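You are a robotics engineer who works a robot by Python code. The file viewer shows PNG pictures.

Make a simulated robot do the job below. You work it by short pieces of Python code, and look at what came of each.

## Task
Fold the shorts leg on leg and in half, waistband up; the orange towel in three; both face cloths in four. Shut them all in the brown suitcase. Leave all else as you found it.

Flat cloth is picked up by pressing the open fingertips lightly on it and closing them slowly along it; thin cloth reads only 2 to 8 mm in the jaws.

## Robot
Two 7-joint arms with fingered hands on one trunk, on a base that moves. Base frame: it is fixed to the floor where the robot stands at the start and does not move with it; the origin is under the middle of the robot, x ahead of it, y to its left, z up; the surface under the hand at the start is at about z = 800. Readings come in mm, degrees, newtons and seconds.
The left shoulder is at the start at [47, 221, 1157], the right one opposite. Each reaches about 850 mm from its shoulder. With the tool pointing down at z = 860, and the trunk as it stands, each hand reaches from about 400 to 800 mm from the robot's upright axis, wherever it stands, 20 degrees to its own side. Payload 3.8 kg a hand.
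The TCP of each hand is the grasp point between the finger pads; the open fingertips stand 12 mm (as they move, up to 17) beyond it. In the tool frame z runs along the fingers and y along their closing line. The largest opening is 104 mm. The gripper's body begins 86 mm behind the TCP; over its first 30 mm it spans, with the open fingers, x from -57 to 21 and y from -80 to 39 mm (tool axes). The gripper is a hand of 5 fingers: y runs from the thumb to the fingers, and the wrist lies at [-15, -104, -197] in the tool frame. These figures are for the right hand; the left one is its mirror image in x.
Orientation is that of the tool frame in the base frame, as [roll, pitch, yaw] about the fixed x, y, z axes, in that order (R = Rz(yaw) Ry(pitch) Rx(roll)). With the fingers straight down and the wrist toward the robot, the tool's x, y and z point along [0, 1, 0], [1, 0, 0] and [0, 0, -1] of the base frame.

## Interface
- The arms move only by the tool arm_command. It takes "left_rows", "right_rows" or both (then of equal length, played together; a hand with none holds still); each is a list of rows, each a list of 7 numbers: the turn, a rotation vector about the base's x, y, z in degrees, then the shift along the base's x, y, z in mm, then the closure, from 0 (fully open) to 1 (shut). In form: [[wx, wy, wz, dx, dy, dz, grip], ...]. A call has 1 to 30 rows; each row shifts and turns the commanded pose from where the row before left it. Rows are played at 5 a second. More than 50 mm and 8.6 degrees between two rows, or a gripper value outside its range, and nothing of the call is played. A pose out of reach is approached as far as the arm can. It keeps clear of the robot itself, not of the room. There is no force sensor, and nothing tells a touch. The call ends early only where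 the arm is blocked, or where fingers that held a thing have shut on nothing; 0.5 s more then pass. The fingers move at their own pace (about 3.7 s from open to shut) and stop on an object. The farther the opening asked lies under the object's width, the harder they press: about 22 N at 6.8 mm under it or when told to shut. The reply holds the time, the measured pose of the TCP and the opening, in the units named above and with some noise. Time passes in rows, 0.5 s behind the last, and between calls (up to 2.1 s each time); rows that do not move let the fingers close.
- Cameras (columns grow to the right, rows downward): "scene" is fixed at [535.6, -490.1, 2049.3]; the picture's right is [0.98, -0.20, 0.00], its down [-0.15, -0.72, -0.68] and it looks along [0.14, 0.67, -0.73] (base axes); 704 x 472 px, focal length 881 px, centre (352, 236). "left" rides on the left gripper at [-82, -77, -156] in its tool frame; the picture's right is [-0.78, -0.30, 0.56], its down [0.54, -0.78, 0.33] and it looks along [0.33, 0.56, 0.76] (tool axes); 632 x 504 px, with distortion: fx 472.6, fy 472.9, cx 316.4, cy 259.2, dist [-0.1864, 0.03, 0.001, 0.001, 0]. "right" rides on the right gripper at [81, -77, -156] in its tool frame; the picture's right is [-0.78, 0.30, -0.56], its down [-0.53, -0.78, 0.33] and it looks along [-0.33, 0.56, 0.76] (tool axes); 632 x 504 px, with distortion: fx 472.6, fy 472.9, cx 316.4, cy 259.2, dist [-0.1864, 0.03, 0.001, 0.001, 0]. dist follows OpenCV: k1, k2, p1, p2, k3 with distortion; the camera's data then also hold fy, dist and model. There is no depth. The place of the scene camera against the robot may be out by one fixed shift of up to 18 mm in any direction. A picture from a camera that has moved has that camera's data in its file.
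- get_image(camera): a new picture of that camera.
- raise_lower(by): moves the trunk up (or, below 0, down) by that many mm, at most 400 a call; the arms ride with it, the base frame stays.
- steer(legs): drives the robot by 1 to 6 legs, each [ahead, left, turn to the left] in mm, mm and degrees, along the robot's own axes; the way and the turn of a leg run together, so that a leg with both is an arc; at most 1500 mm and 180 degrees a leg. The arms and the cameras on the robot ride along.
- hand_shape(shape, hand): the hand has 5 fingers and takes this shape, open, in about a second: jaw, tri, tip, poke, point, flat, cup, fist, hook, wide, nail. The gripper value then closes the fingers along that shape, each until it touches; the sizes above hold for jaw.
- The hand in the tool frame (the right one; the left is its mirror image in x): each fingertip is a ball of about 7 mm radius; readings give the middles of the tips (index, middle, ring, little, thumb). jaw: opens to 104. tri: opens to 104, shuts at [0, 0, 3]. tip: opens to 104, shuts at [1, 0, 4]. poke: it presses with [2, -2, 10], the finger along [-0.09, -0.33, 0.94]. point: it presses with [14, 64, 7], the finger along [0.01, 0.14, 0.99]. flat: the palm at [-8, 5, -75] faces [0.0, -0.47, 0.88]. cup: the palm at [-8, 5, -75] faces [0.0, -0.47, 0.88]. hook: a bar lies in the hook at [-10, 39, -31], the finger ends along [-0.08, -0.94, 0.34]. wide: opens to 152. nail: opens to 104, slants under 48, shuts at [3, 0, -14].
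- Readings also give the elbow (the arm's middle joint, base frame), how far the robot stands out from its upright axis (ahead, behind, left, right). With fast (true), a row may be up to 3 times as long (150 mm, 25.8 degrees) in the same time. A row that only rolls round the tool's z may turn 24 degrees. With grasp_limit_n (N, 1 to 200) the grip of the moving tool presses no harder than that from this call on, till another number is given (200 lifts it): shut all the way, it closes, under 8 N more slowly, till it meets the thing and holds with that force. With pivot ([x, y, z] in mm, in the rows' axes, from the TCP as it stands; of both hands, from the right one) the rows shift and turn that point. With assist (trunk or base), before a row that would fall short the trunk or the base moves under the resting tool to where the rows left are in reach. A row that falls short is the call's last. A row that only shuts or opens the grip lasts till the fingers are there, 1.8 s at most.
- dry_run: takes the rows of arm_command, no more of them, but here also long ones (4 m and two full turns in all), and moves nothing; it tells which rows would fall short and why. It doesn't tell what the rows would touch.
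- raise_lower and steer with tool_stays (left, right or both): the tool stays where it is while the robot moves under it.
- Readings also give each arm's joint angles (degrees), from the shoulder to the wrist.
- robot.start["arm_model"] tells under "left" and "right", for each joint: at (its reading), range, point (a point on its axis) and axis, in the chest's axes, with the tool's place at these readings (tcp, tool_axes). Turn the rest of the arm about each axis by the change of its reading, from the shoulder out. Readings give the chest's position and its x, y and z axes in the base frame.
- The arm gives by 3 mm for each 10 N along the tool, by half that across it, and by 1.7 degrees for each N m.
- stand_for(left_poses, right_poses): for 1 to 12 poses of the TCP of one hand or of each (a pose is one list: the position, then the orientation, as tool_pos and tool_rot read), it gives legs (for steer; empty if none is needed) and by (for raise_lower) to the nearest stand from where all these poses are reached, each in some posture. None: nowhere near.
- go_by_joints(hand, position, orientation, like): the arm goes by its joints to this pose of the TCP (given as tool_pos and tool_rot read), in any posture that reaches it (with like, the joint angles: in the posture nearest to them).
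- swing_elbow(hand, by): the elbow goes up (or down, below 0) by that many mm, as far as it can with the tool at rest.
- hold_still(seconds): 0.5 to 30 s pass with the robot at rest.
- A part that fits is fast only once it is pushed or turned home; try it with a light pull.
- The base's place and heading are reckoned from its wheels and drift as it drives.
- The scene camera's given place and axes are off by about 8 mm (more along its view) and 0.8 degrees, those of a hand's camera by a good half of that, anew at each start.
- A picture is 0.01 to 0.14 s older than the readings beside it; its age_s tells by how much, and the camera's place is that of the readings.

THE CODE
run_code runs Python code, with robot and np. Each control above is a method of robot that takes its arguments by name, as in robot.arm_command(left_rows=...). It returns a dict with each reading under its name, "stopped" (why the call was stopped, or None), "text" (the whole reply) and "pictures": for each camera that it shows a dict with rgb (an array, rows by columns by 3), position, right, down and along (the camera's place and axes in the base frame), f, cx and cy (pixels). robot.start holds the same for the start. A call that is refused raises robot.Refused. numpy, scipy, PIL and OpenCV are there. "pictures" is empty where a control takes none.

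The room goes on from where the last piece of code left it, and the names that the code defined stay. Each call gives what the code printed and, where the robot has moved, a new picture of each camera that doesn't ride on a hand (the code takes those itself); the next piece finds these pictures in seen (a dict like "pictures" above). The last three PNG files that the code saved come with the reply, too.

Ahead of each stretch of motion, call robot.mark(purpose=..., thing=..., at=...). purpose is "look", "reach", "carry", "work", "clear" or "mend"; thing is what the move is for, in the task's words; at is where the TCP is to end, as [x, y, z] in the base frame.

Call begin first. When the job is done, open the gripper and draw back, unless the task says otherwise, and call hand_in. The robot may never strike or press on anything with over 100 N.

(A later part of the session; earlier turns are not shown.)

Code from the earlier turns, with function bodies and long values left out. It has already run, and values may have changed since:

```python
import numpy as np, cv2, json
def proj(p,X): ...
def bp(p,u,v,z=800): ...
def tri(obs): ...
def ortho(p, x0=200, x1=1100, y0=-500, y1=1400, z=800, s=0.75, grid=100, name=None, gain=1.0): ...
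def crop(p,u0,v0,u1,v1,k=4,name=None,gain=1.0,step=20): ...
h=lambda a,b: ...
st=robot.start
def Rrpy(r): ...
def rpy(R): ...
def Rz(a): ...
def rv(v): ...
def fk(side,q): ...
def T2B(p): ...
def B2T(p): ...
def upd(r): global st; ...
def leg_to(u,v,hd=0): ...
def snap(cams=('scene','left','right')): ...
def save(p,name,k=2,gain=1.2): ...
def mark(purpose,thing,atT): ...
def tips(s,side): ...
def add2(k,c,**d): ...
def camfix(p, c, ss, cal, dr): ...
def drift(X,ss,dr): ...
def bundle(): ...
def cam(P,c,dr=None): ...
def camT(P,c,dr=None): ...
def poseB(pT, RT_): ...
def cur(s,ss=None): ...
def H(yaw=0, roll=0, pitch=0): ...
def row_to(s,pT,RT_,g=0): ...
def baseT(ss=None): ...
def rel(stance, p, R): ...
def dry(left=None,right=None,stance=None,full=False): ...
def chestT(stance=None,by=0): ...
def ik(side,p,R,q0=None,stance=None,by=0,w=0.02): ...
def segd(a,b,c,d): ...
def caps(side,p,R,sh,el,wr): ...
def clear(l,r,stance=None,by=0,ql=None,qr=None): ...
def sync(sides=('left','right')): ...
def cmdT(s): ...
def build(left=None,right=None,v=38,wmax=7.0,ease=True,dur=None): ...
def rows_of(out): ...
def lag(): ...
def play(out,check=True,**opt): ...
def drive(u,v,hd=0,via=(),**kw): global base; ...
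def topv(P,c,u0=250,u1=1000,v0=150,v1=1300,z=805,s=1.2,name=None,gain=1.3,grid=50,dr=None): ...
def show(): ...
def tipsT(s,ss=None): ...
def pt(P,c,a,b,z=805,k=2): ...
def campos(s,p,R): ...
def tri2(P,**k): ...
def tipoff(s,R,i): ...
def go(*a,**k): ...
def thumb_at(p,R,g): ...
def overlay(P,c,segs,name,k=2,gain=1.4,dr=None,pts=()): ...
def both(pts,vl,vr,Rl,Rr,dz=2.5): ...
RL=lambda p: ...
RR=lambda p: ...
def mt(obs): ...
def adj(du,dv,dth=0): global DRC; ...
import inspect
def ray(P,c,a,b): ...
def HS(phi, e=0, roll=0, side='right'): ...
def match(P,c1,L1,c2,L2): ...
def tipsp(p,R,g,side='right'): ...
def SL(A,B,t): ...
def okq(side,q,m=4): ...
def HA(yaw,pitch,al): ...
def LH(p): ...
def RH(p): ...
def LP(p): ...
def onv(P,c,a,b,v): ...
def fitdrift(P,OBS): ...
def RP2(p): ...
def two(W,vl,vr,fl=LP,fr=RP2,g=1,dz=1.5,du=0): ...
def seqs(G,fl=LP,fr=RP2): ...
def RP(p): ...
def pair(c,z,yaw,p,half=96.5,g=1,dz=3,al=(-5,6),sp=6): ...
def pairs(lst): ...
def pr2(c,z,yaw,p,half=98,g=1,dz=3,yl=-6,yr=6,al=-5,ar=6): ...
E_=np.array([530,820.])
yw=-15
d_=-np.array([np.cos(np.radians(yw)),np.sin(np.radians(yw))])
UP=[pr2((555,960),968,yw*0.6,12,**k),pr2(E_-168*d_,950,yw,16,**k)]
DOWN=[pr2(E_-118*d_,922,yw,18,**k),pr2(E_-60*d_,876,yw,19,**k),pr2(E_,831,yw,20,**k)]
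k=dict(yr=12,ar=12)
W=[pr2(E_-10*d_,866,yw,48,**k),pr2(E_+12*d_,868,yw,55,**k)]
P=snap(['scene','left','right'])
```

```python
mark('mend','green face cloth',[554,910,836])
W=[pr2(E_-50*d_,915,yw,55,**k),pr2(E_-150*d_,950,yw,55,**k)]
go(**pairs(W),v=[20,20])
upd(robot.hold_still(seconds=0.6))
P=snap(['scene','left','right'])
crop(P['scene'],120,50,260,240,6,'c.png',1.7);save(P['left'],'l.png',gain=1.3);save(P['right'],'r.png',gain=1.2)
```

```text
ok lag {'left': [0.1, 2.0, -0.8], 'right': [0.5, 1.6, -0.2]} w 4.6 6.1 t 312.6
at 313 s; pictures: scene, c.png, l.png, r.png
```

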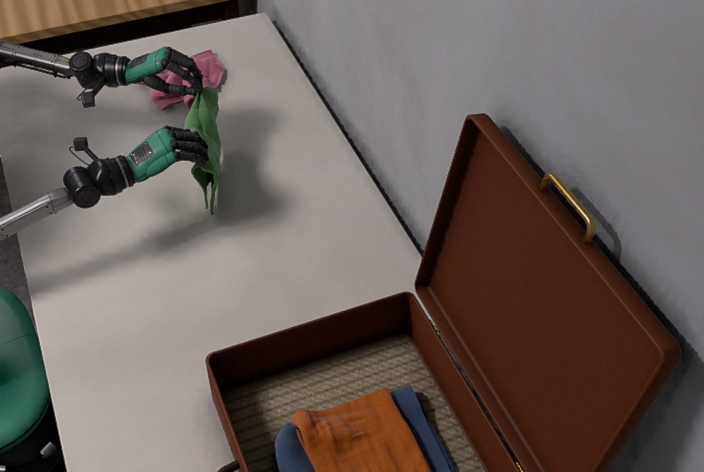

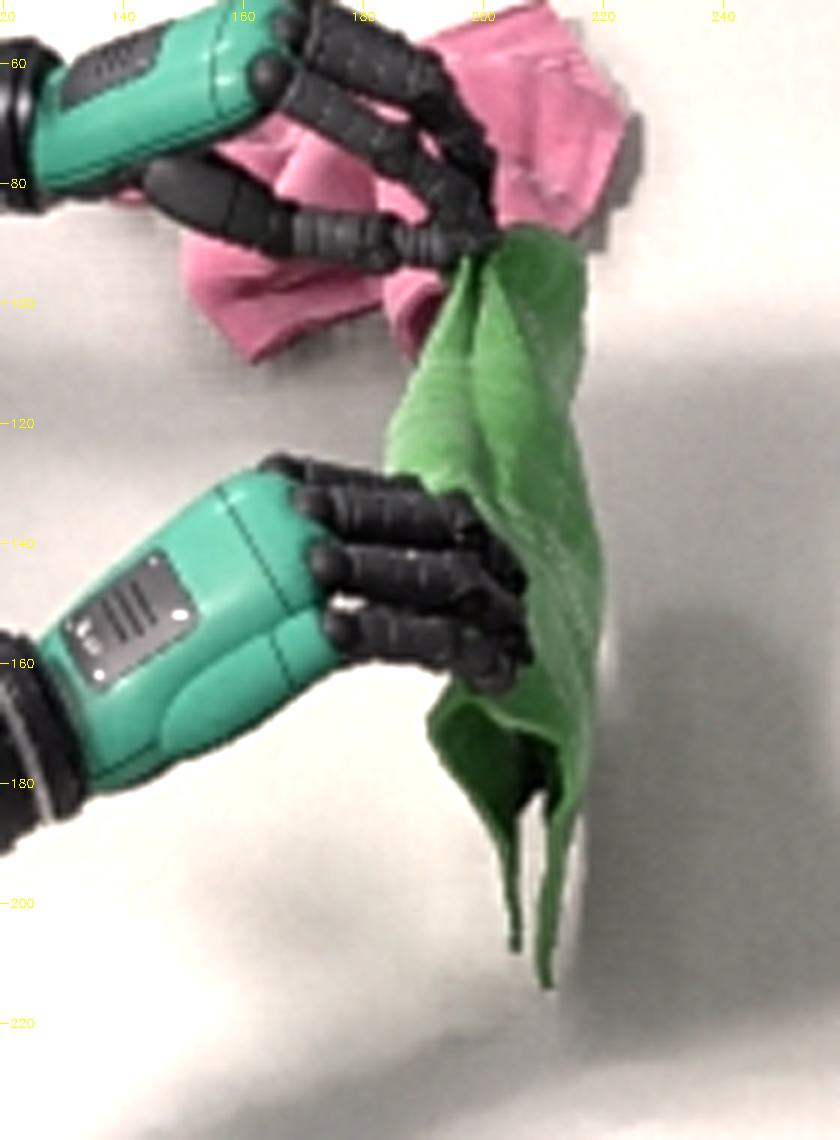

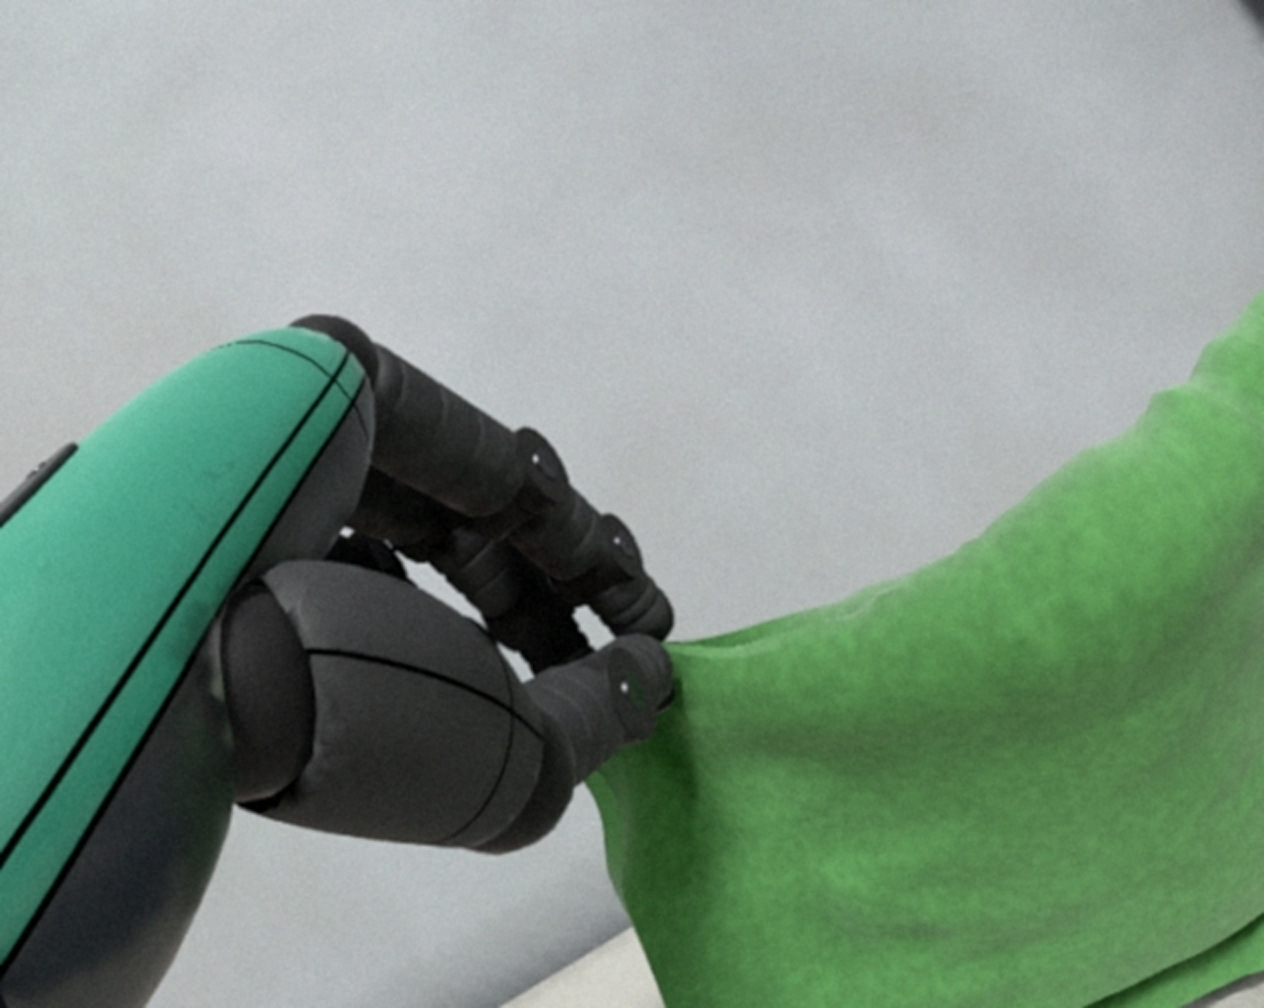

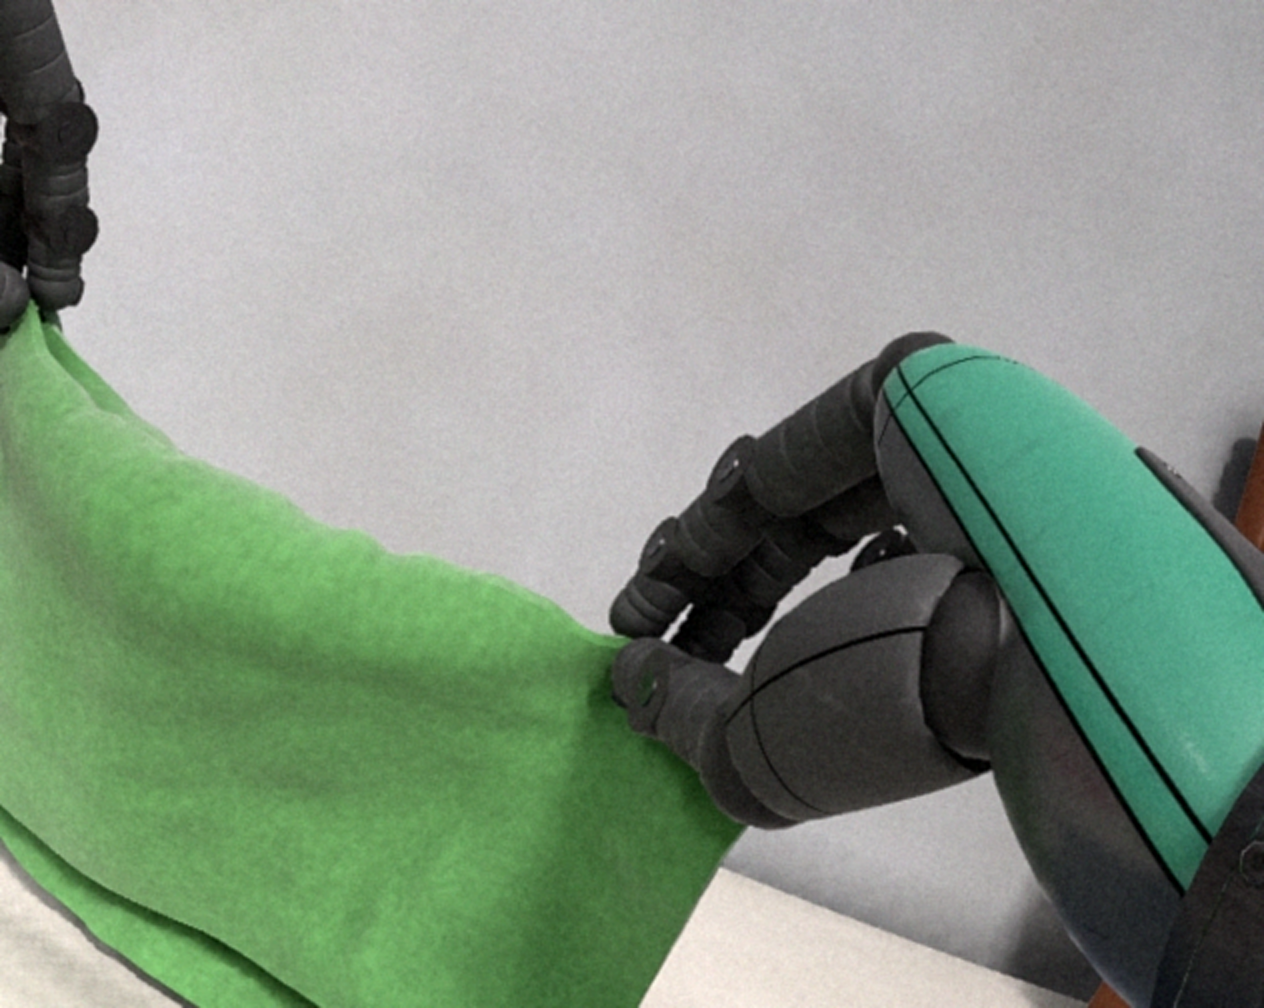

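```python
W0=[pr2(E_+5*d_,955,yw,50,**k)]
W=[pr2(E_-42*d_,926,yw,46,**k),pr2(E_-92*d_,880,yw,28,**k),pr2(E_-138*d_,832,yw,4,**k)]
print(dry(**pairs(W0+W)))
go(**pairs(W0),v=18)
upd(robot.hold_still(seconds=0.5))
go(**pairs(W),v=[14,18,16],wmax=5.5)
P=snap(['scene','left','right'])
topv(P,'scene',440,740,620,1000,806,3,'t.png',gain=1.5);save(P['left'],'l.png',gain=1.3);save(P['right'],'r.png',gain=1.2)
```

```text
left hand would fall short: row 4 (row 4: the arm is stretched; short by 15.0 mm and 5.0 degrees; the last pose is in reach with the trunk moved by -150.0 mm; with assist the robot looks for a place from which the rows are in reach)
ok lag {'left': [-0.7, 1.7, -0.2], 'right': [0.7, 1.7, 0.8]} w 4.6 6.1 t 317.5
NOT PLAYED: left hand would fall short: row 13, 14 (row 13: joint 2 at its end (1 is at the shoulder); short by 7.0 mm and 3.0 degrees; the last pose is in reach with the trunk moved by -150.0 mm; with assist the robot looks for a place from which the rows are in reach)
FAIL lag {'left': [-0.5, 1.8, 0.0], 'right': [0.7, 1.7, 0.8]} w 4.6 6.1 t 318.0
Traceback (most recent call last):
  File "code133", line 6, in <module>
    go(**pairs(W),v=[14,18,16],wmax=5.5)
    ~~^^^^^^^^^^^^^^^^^^^^^^^^^^^^^^^^^^
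  File "code43", line 4, in go
    if not _go(*a,**k): raise RuntimeError('move not completed')
                        ^^^^^^^^^^^^^^^^^^^^^^^^^^^^^^^^^^^^^^^^
RuntimeError: move not completed
at 318 s; pictures: scene
```

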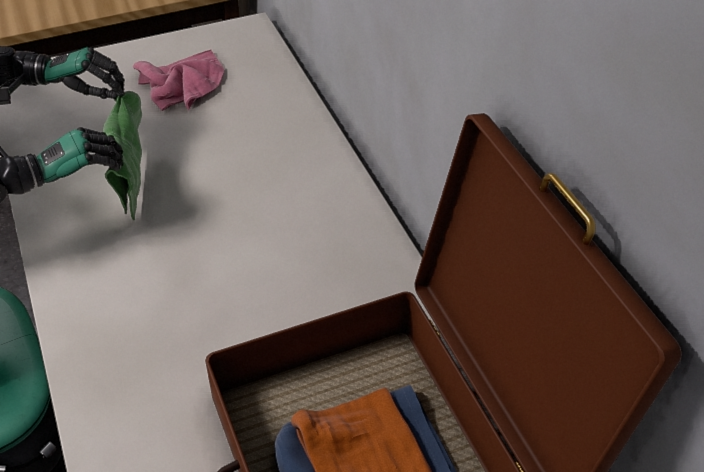

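```python
k2=dict(yr=12,ar=12,al=-13)
W=[pr2(E_-40*d_,926,yw,46,**k),pr2(E_-88*d_,880,yw,30,**k2),pr2(E_-132*d_,833,yw,13,**k2)]
t=dry(**pairs(W));print(t)
go(**pairs(W),v=[14,18,16],wmax=5.5)
P=snap(['scene','left','right'])
topv(P,'scene',440,740,620,1000,806,3,'t.png',gain=1.5);save(P['left'],'l.png',gain=1.3);save(P['right'],'r.png',gain=1.2)
```

```text
left hand would fall short: row 3 (row 3: the arm is stretched; short by 19.0 mm and 5.0 degrees; the last pose is in reach with the trunk moved by -100.0 mm; with assist the robot looks for a place from which the rows are in reach)
ok lag {'left': [-1.9, 3.2, -0.3], 'right': [0.2, 1.9, 0.8]} w 4.6 6.1 t 324.2
at 324 s; pictures: scene, t.png, l.png, r.png
```

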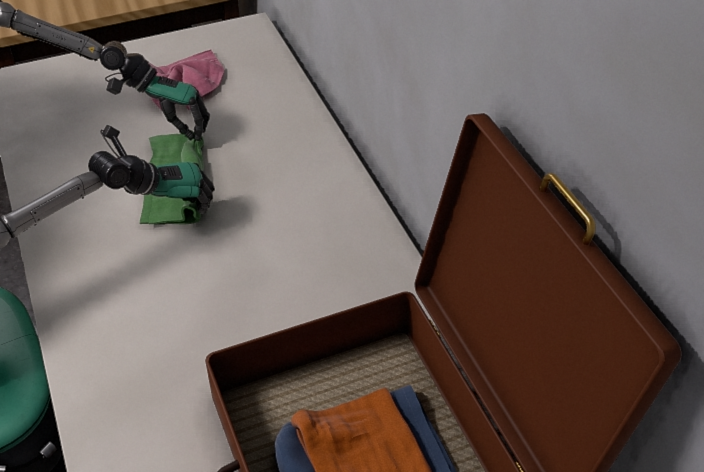

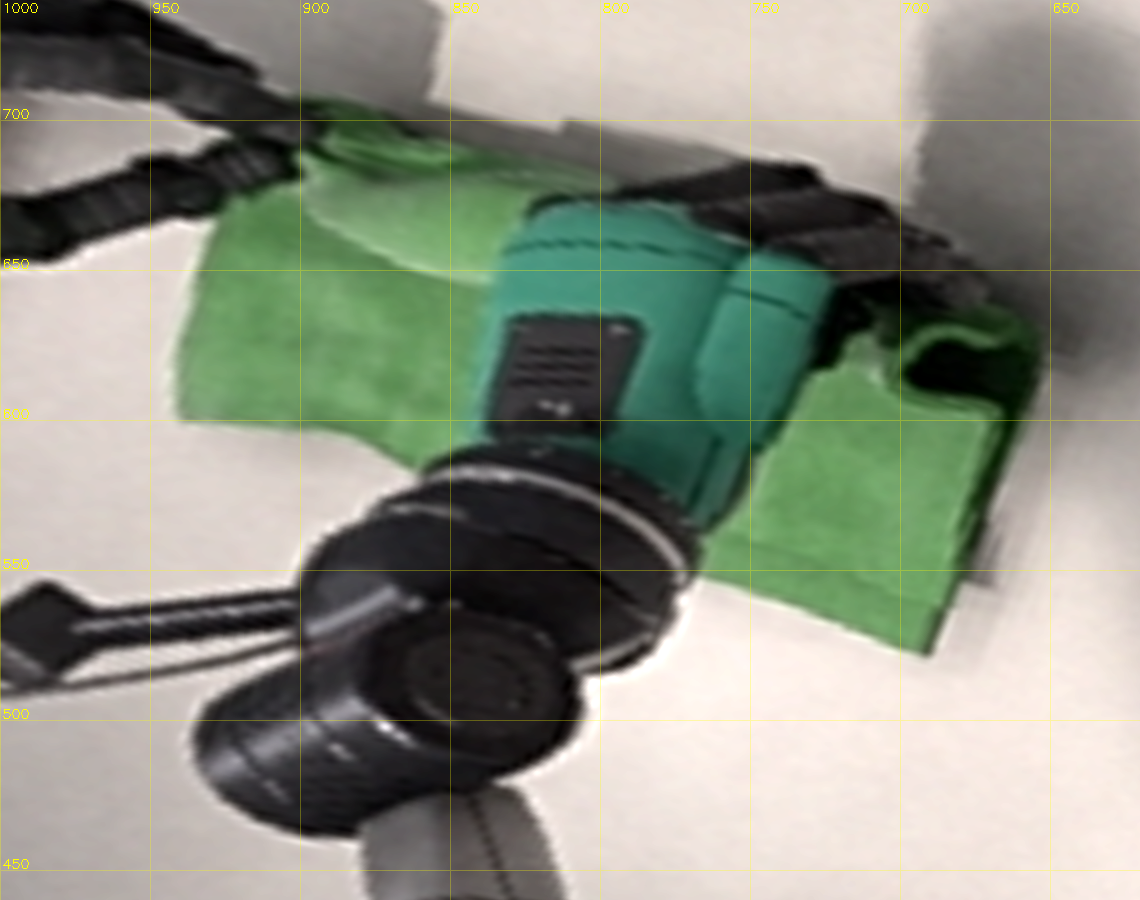

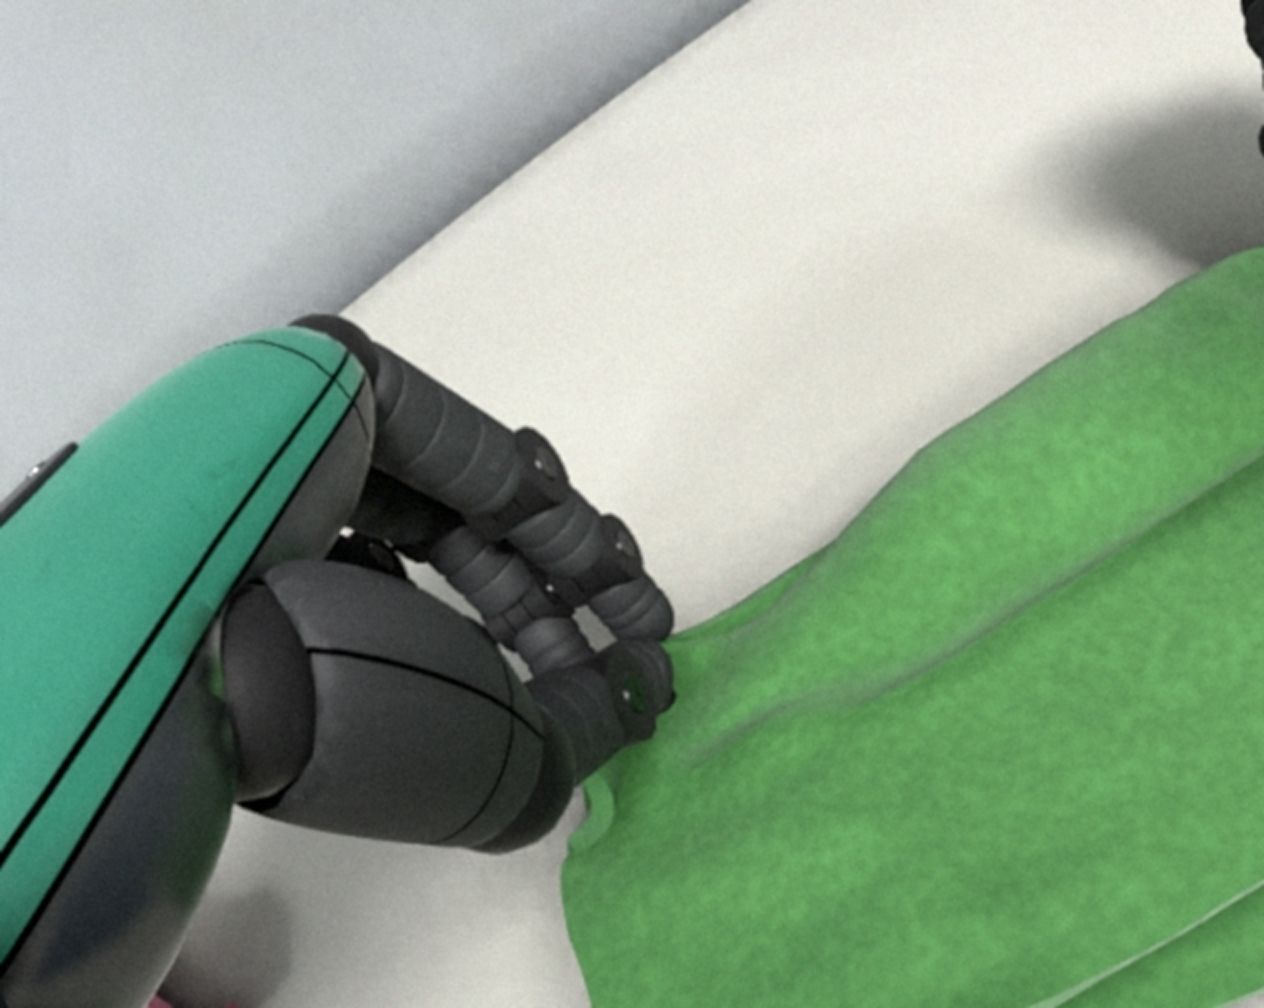

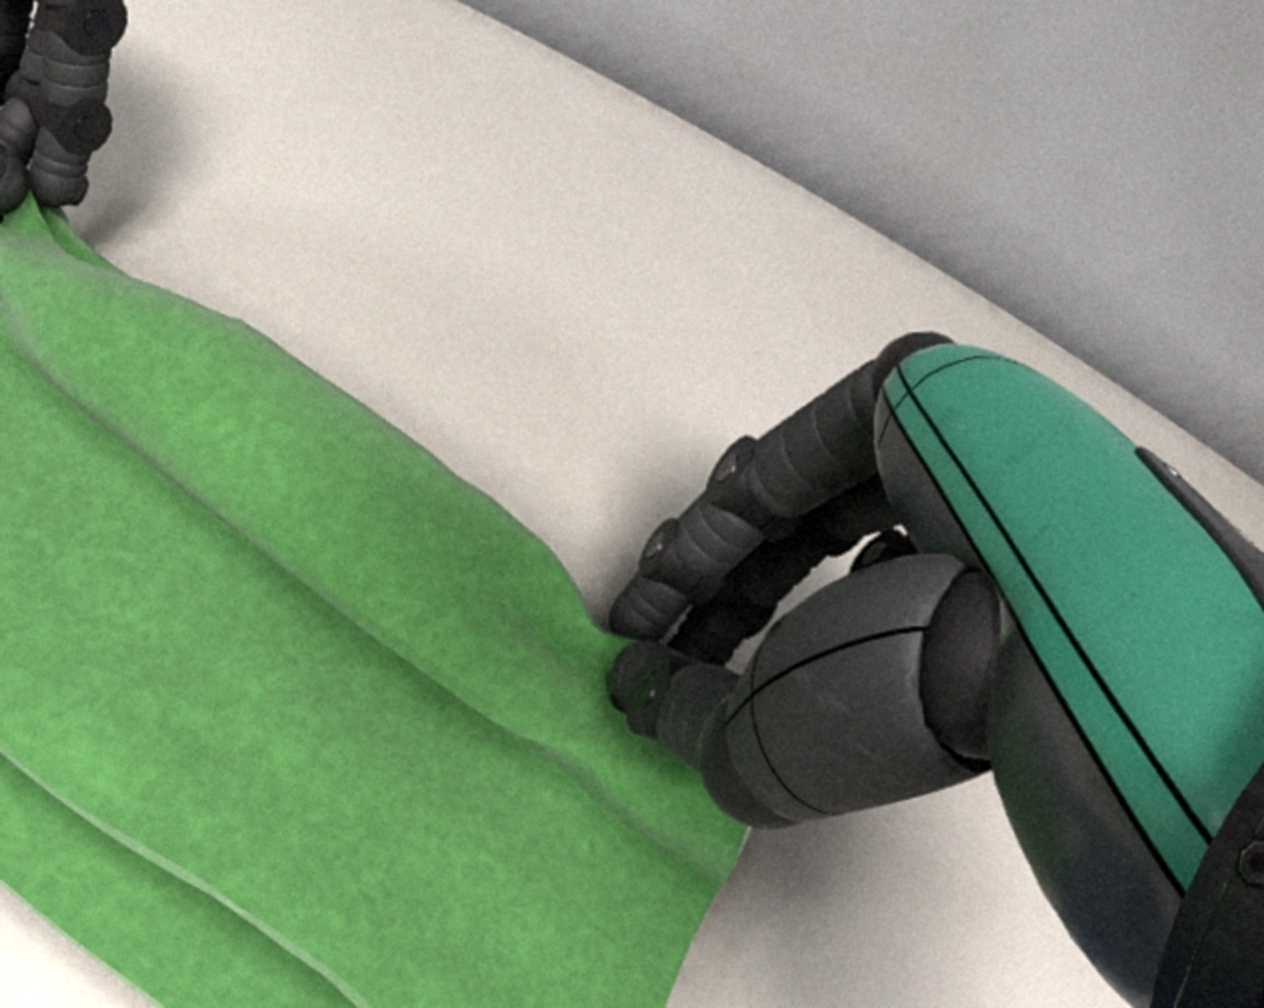

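```python
mark('clear','green face cloth',[620,960,990])
a,b=pr2(E_-132*d_,835,yw,13,g=0.62,**k2);a2,b2=pr2(E_-122*d_,880,yw,13,g=0.5,**k2)
go(left=[a,a2,([600,1010,990],HA(-10,8,-8),0.42)],right=[b,b2,([590,720,990],HA(0,8,10),0.42)],dur=[7,2,5])
P=snap(['scene','left','right'])
topv(P,'scene',440,780,600,1000,806,2.6,'t.png',gain=1.5);topv(P,'right',440,780,600,1000,808,2.6,'r.png',gain=1.3);topv(P,'left',440,780,600,1000,808,2.6,'l.png',gain=1.3)
```

```text
NOT PLAYED: left hand would fall short: row 10, 11, 12, 13, 14 (row 10: joint 3, 7 at its end (1 is at the shoulder); short by 18.0 mm and 2.0 degrees; another posture of the arm reaches the last pose; with assist the robot looks for a place from which the rows are in reach)
FAIL lag {'left': [-1.9, 3.2, -0.3], 'right': [0.2, 1.9, 0.8]} w 4.6 6.1 t 324.2
Traceback (most recent call last):
  File "code135", line 3, in <module>
    go(left=[a,a2,([600,1010,990],HA(-10,8,-8),0.42)],right=[b,b2,([590,720,990],HA(0,8,10),0.42)],dur=[7,2,5])
    ~~^^^^^^^^^^^^^^^^^^^^^^^^^^^^^^^^^^^^^^^^^^^^^^^^^^^^^^^^^^^^^^^^^^^^^^^^^^^^^^^^^^^^^^^^^^^^^^^^^^^^^^^^^
  File "code43", line 4, in go
    if not _go(*a,**k): raise RuntimeError('move not completed')
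                        ^^^^^^^^^^^^^^^^^^^^^^^^^^^^^^^^^^^^^^^^
RuntimeError: move not completed
at 324 s; pictures: scene
```

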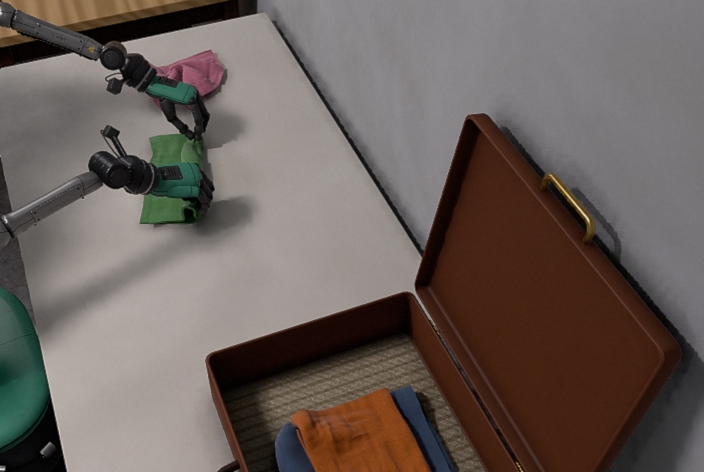

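```python
show()
for hh in (870,900,930):
    a2,b2=pr2(E_-122*d_,hh,yw,13,g=0.5,**k2)
    print(hh,dry(left=[a,a2],right=[b,b2])[:200])
for R_ in (HA(-21,13,-13),HA(-21,25,-13),HA(-30,20,-13),HA(-21,13,0)):
    print(dry(left=[a,([672,890,880],R_,0.5),([630,960,960],R_,0.5)])[:200])
```

```text
left T [680.9 883.7 832.7] rpyT [166.4  12.9  66.1] w 4.6 elbowT [ 277. 1098. 1108.] q [80, -19, -138, 14, -24, 17, 164]
right T [632.3 693.1 836.8] rpyT [166.7 -11.4  89.9] w 6.1 elbowT [167. 559. 995.] q [21, 43, -17, 90, -146, 44, -152]
base [  1.3 956.5   6.3] chest z 1201.9 travel [-273.0, 183.0] t 324.2
870 left hand would fall short: row 1 (row 1: the arm is stretched; short by 6.0 mm and 0.0 degrees; another posture of the arm reaches the last pose; with assist the robot looks for a place from which th
900 left hand would fall short: row 1 (row 1: the arm is stretched; short by 6.0 mm and 0.0 degrees; another posture of the arm reaches the last pose; with assist the robot looks for a place from which th
930 left hand would fall short: row 1 (row 1: the arm is stretched; short by 6.0 mm and 0.0 degrees; another posture of the arm reaches the last pose; with assist the robot looks for a place from which th
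left hand would fall short: row 1 (row 1: the arm is stretched; short by 6.0 mm and 0.0 degrees; another posture of the arm reaches the last pose; with assist the robot looks for a place from which th
left hand would fall short: row 1 (row 1: the arm is stretched; short by 6.0 mm and 0.0 degrees; another posture of the arm reaches the last pose; with assist the robot looks for a place from which th
left hand would fall short: row 1 (row 1: the arm is stretched; short by 6.0 mm and 0.0 degrees; another posture of the arm reaches the last pose; with assist the robot looks for a place from which th
left hand would fall short: row 1, 2, 3 (row 1: the arm is stretched; short by 6.0 mm and 0.0 degrees; another posture of the arm reaches the last pose; with assist the robot looks for a place from wh
at 324 s; pictures: scene
```

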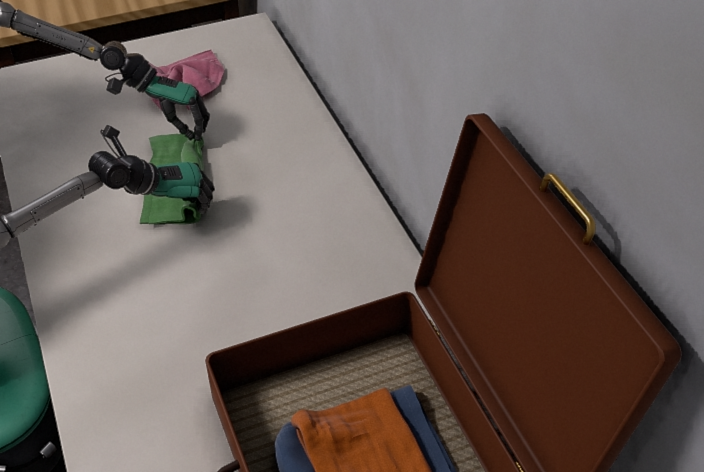

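```python
Rl_=cmdT('left')[1]
Lw=[([679,885,839],Rl_,0.62),([676,887,895],Rl_,0.5)]
Rw=[([632,693,840],None,0.62),([628,695,897],None,0.5)]
print(dry(left=Lw)[:250])
go(left=Lw,right=Rw,dur=[7,3]);show()
P=snap(['scene','left','right'])
topv(P,'scene',440,780,600,1000,806,2.6,'t.png',gain=1.5);topv(P,'right',440,780,600,1000,808,2.6,'r.png',gain=1.3);topv(P,'left',440,780,600,1000,808,2.6,'l.png',gain=1.3)
```

```text
every row is in reach
ok lag {'left': [-0.0, 1.4, 0.8], 'right': [0.6, 1.5, 0.3]} w 50.5 51.3 t 328.1
left T [676.  888.4 895.8] rpyT [166.2  13.   65.4] w 50.5 elbowT [ 301. 1134. 1202.] q [101, -12, -147, 44, -16, 8, 173]
right T [628.6 696.5 897.3] rpyT [166.6 -11.5  89.9] w 51.3 elbowT [ 173.  544. 1012.] q [23, 47, -15, 98, -143, 52, -148]
base [  1.3 956.5   6.3] chest z 1201.2 travel [-273.0, 183.0] t 328.1
at 328 s; pictures: scene, t.png, r.png, l.png
```

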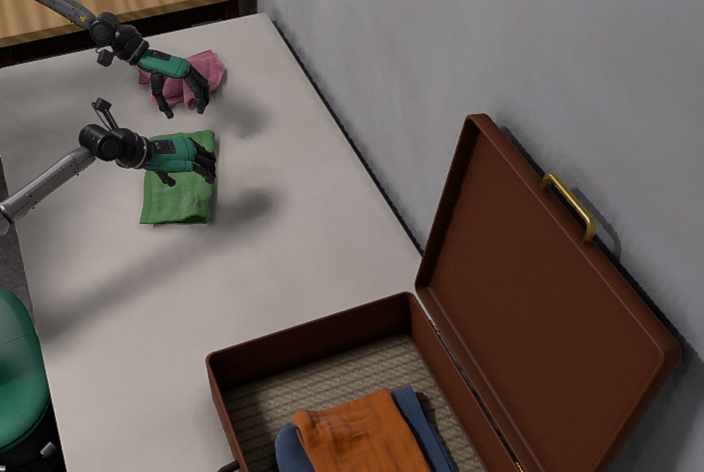

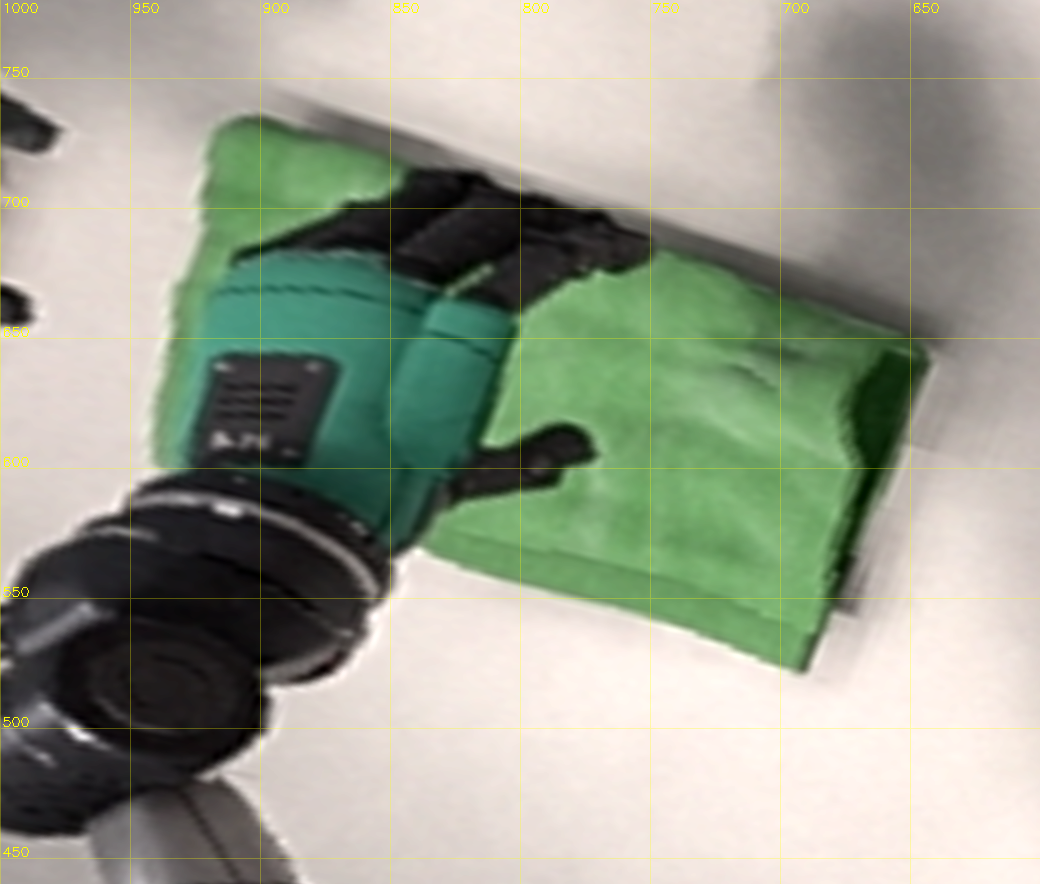

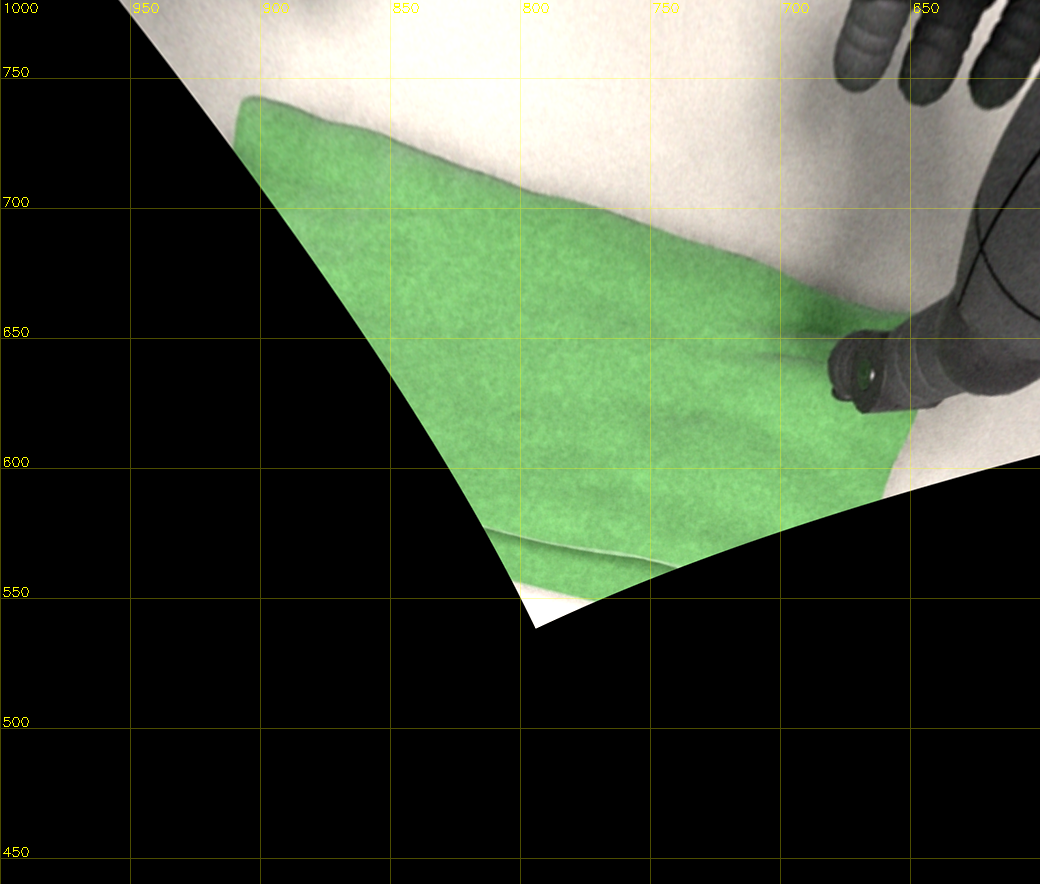

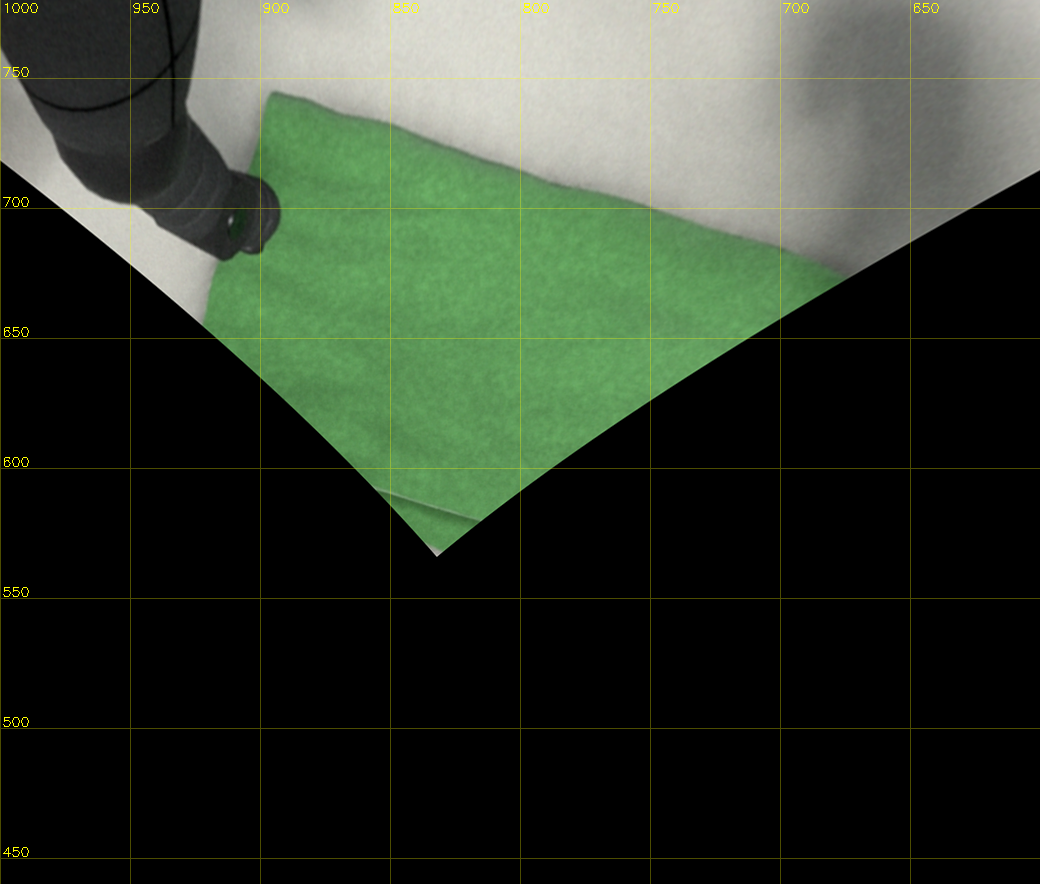

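```python
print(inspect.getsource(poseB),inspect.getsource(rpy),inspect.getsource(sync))
def gbj(side,p,R,like):
    q,e,*_=ik(side,p,R,q0=like);print(side,q.round(),round(e,1))
    pB,RB_=poseB(np.array(p,float),R)
    r=upd(robot.go_by_joints(hand=side,position=[float(x) for x in pB],orientation=[float(x) for x in rpy(RB_)],like=[float(x) for x in q]));sync();print(r['stopped'],st['time']);return r
print(ik('left',[650,1234,1090],HA(16,12,-10),q0=[70,30,-45,85,35,-70,40])[:2],ik('right',[610,900,1100],HA(0,12,10),q0=[70,35,-50,90,30,-70,40])[:2])
```

```text
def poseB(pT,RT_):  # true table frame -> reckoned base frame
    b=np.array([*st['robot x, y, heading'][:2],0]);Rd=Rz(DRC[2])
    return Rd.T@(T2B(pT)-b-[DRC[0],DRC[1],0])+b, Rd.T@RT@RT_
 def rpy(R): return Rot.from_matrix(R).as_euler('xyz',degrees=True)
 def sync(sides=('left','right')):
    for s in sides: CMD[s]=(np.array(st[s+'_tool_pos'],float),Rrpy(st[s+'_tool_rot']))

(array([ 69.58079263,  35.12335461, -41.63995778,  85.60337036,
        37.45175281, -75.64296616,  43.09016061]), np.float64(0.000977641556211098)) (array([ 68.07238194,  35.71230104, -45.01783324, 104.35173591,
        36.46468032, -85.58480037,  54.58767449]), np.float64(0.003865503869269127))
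at 328 s; pictures: none, as the robot has not moved
```

```python
mark('reach','pink face cloth',[800,1185,815])
gbj('left',[650,1234,1090],HA(16,12,-10),[70,30,-45,85,35,-70,40])
gbj('right',[610,900,1100],HA(0,12,10),[70,35,-50,90,30,-70,40])
show()
r=drive(22,1050,-5);print(r['stopped'])
r=upd(robot.raise_lower(by=-155));sync();print(r['stopped']);show()
P=snap(['scene','left','right'])
topv(P,'left',560,1010,900,1330,806,2.4,'l.png',gain=1.2);topv(P,'right',560,1010,900,1330,806,2.4,'r.png',gain=1.2)
```

```text
left [ 70.  35. -42.  86.  37. -76.  43.] 0.0
None 332.1
right [ 68.  36. -45. 104.  36. -86.  55.] 0.0
None 336.5
left T [ 650.  1234.5 1089.4] rpyT [167.8   9.8 103.8] w 50.5 elbowT [ 227. 1361. 1114.] q [70, 36, -43, 86, 38, -75, 44]
right T [ 609.9  900.1 1100.1] rpyT [167.8  -9.7  92.3] w 51.3 elbowT [ 307.  606. 1115.] q [71, 38, -49, 104, 39, -84, 56]
base [  1.3 956.5   6.3] chest z 1202.0 travel [-273.0, 183.0] t 336.5
legs [[21.8, 93.4, -11.3]] base [  17.2 1056.3   -5.1] t 338.3
None
None
left T [ 712.1 1190.9  937.4] rpyT [167.7   9.8  92.2] w 50.5 elbowT [ 367. 1372.  884.] q [69, 29, -22, 101, 28, -90, 37]
right T [606.6 871.7 947.2] rpyT [167.6  -9.7  80.6] w 51.3 elbowT [305. 681. 877.] q [68, 27, -28, 117, 27, -101, 47]
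base [  17.  1056.2   -5.1] chest z 1035.5 travel [-118.0, 338.0] t 340.8
at 341 s; pictures: scene, l.png, r.png
```

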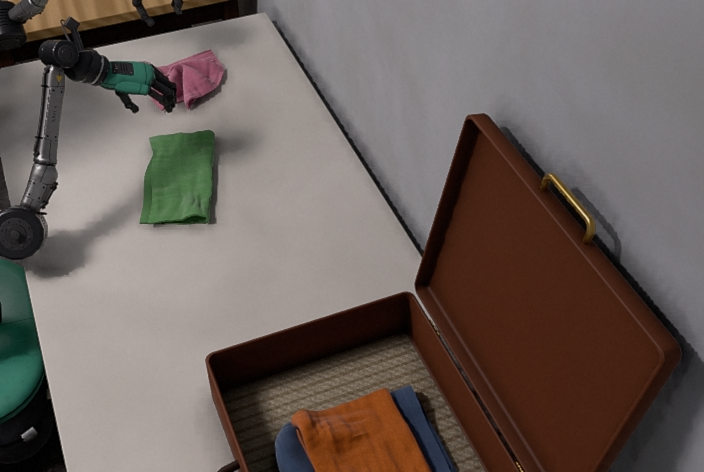

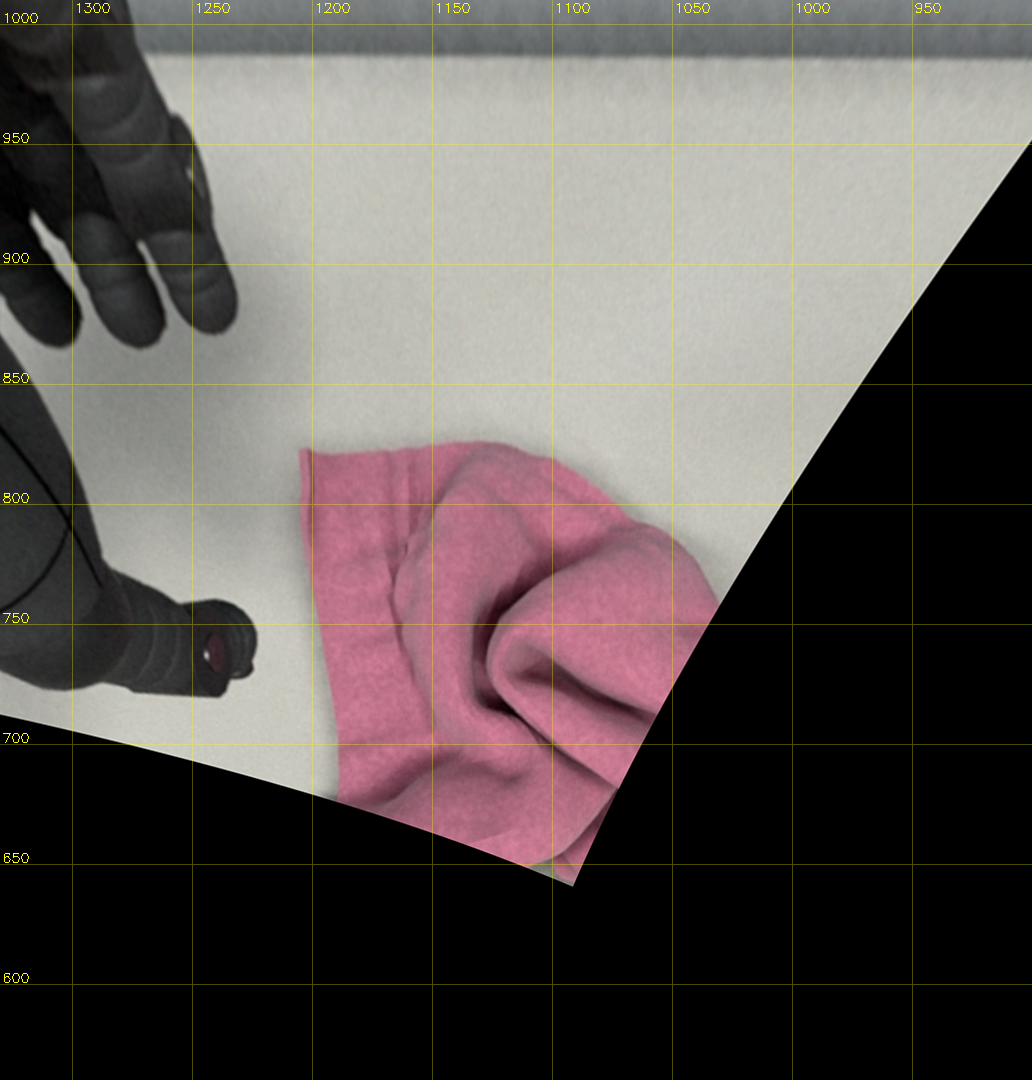

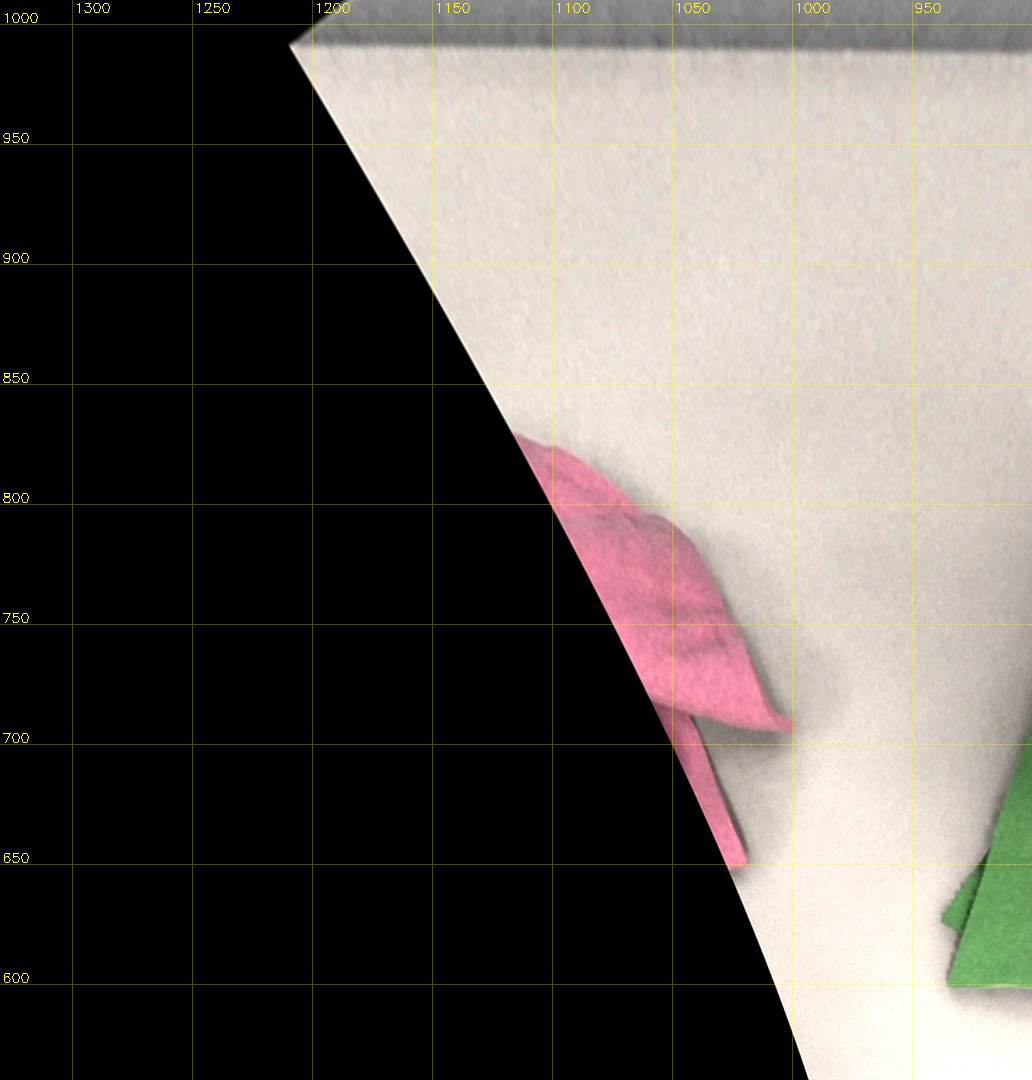

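```python
save(P['right'],'r.png',gain=1.2);topv(P,'scene',480,780,600,1000,806,2.8,'t.png',gain=1.5);crop(P['scene'],130,40,240,140,10,'c.png',1.5)
```

```text
at 341 s; pictures: r.png, t.png, c.png
```

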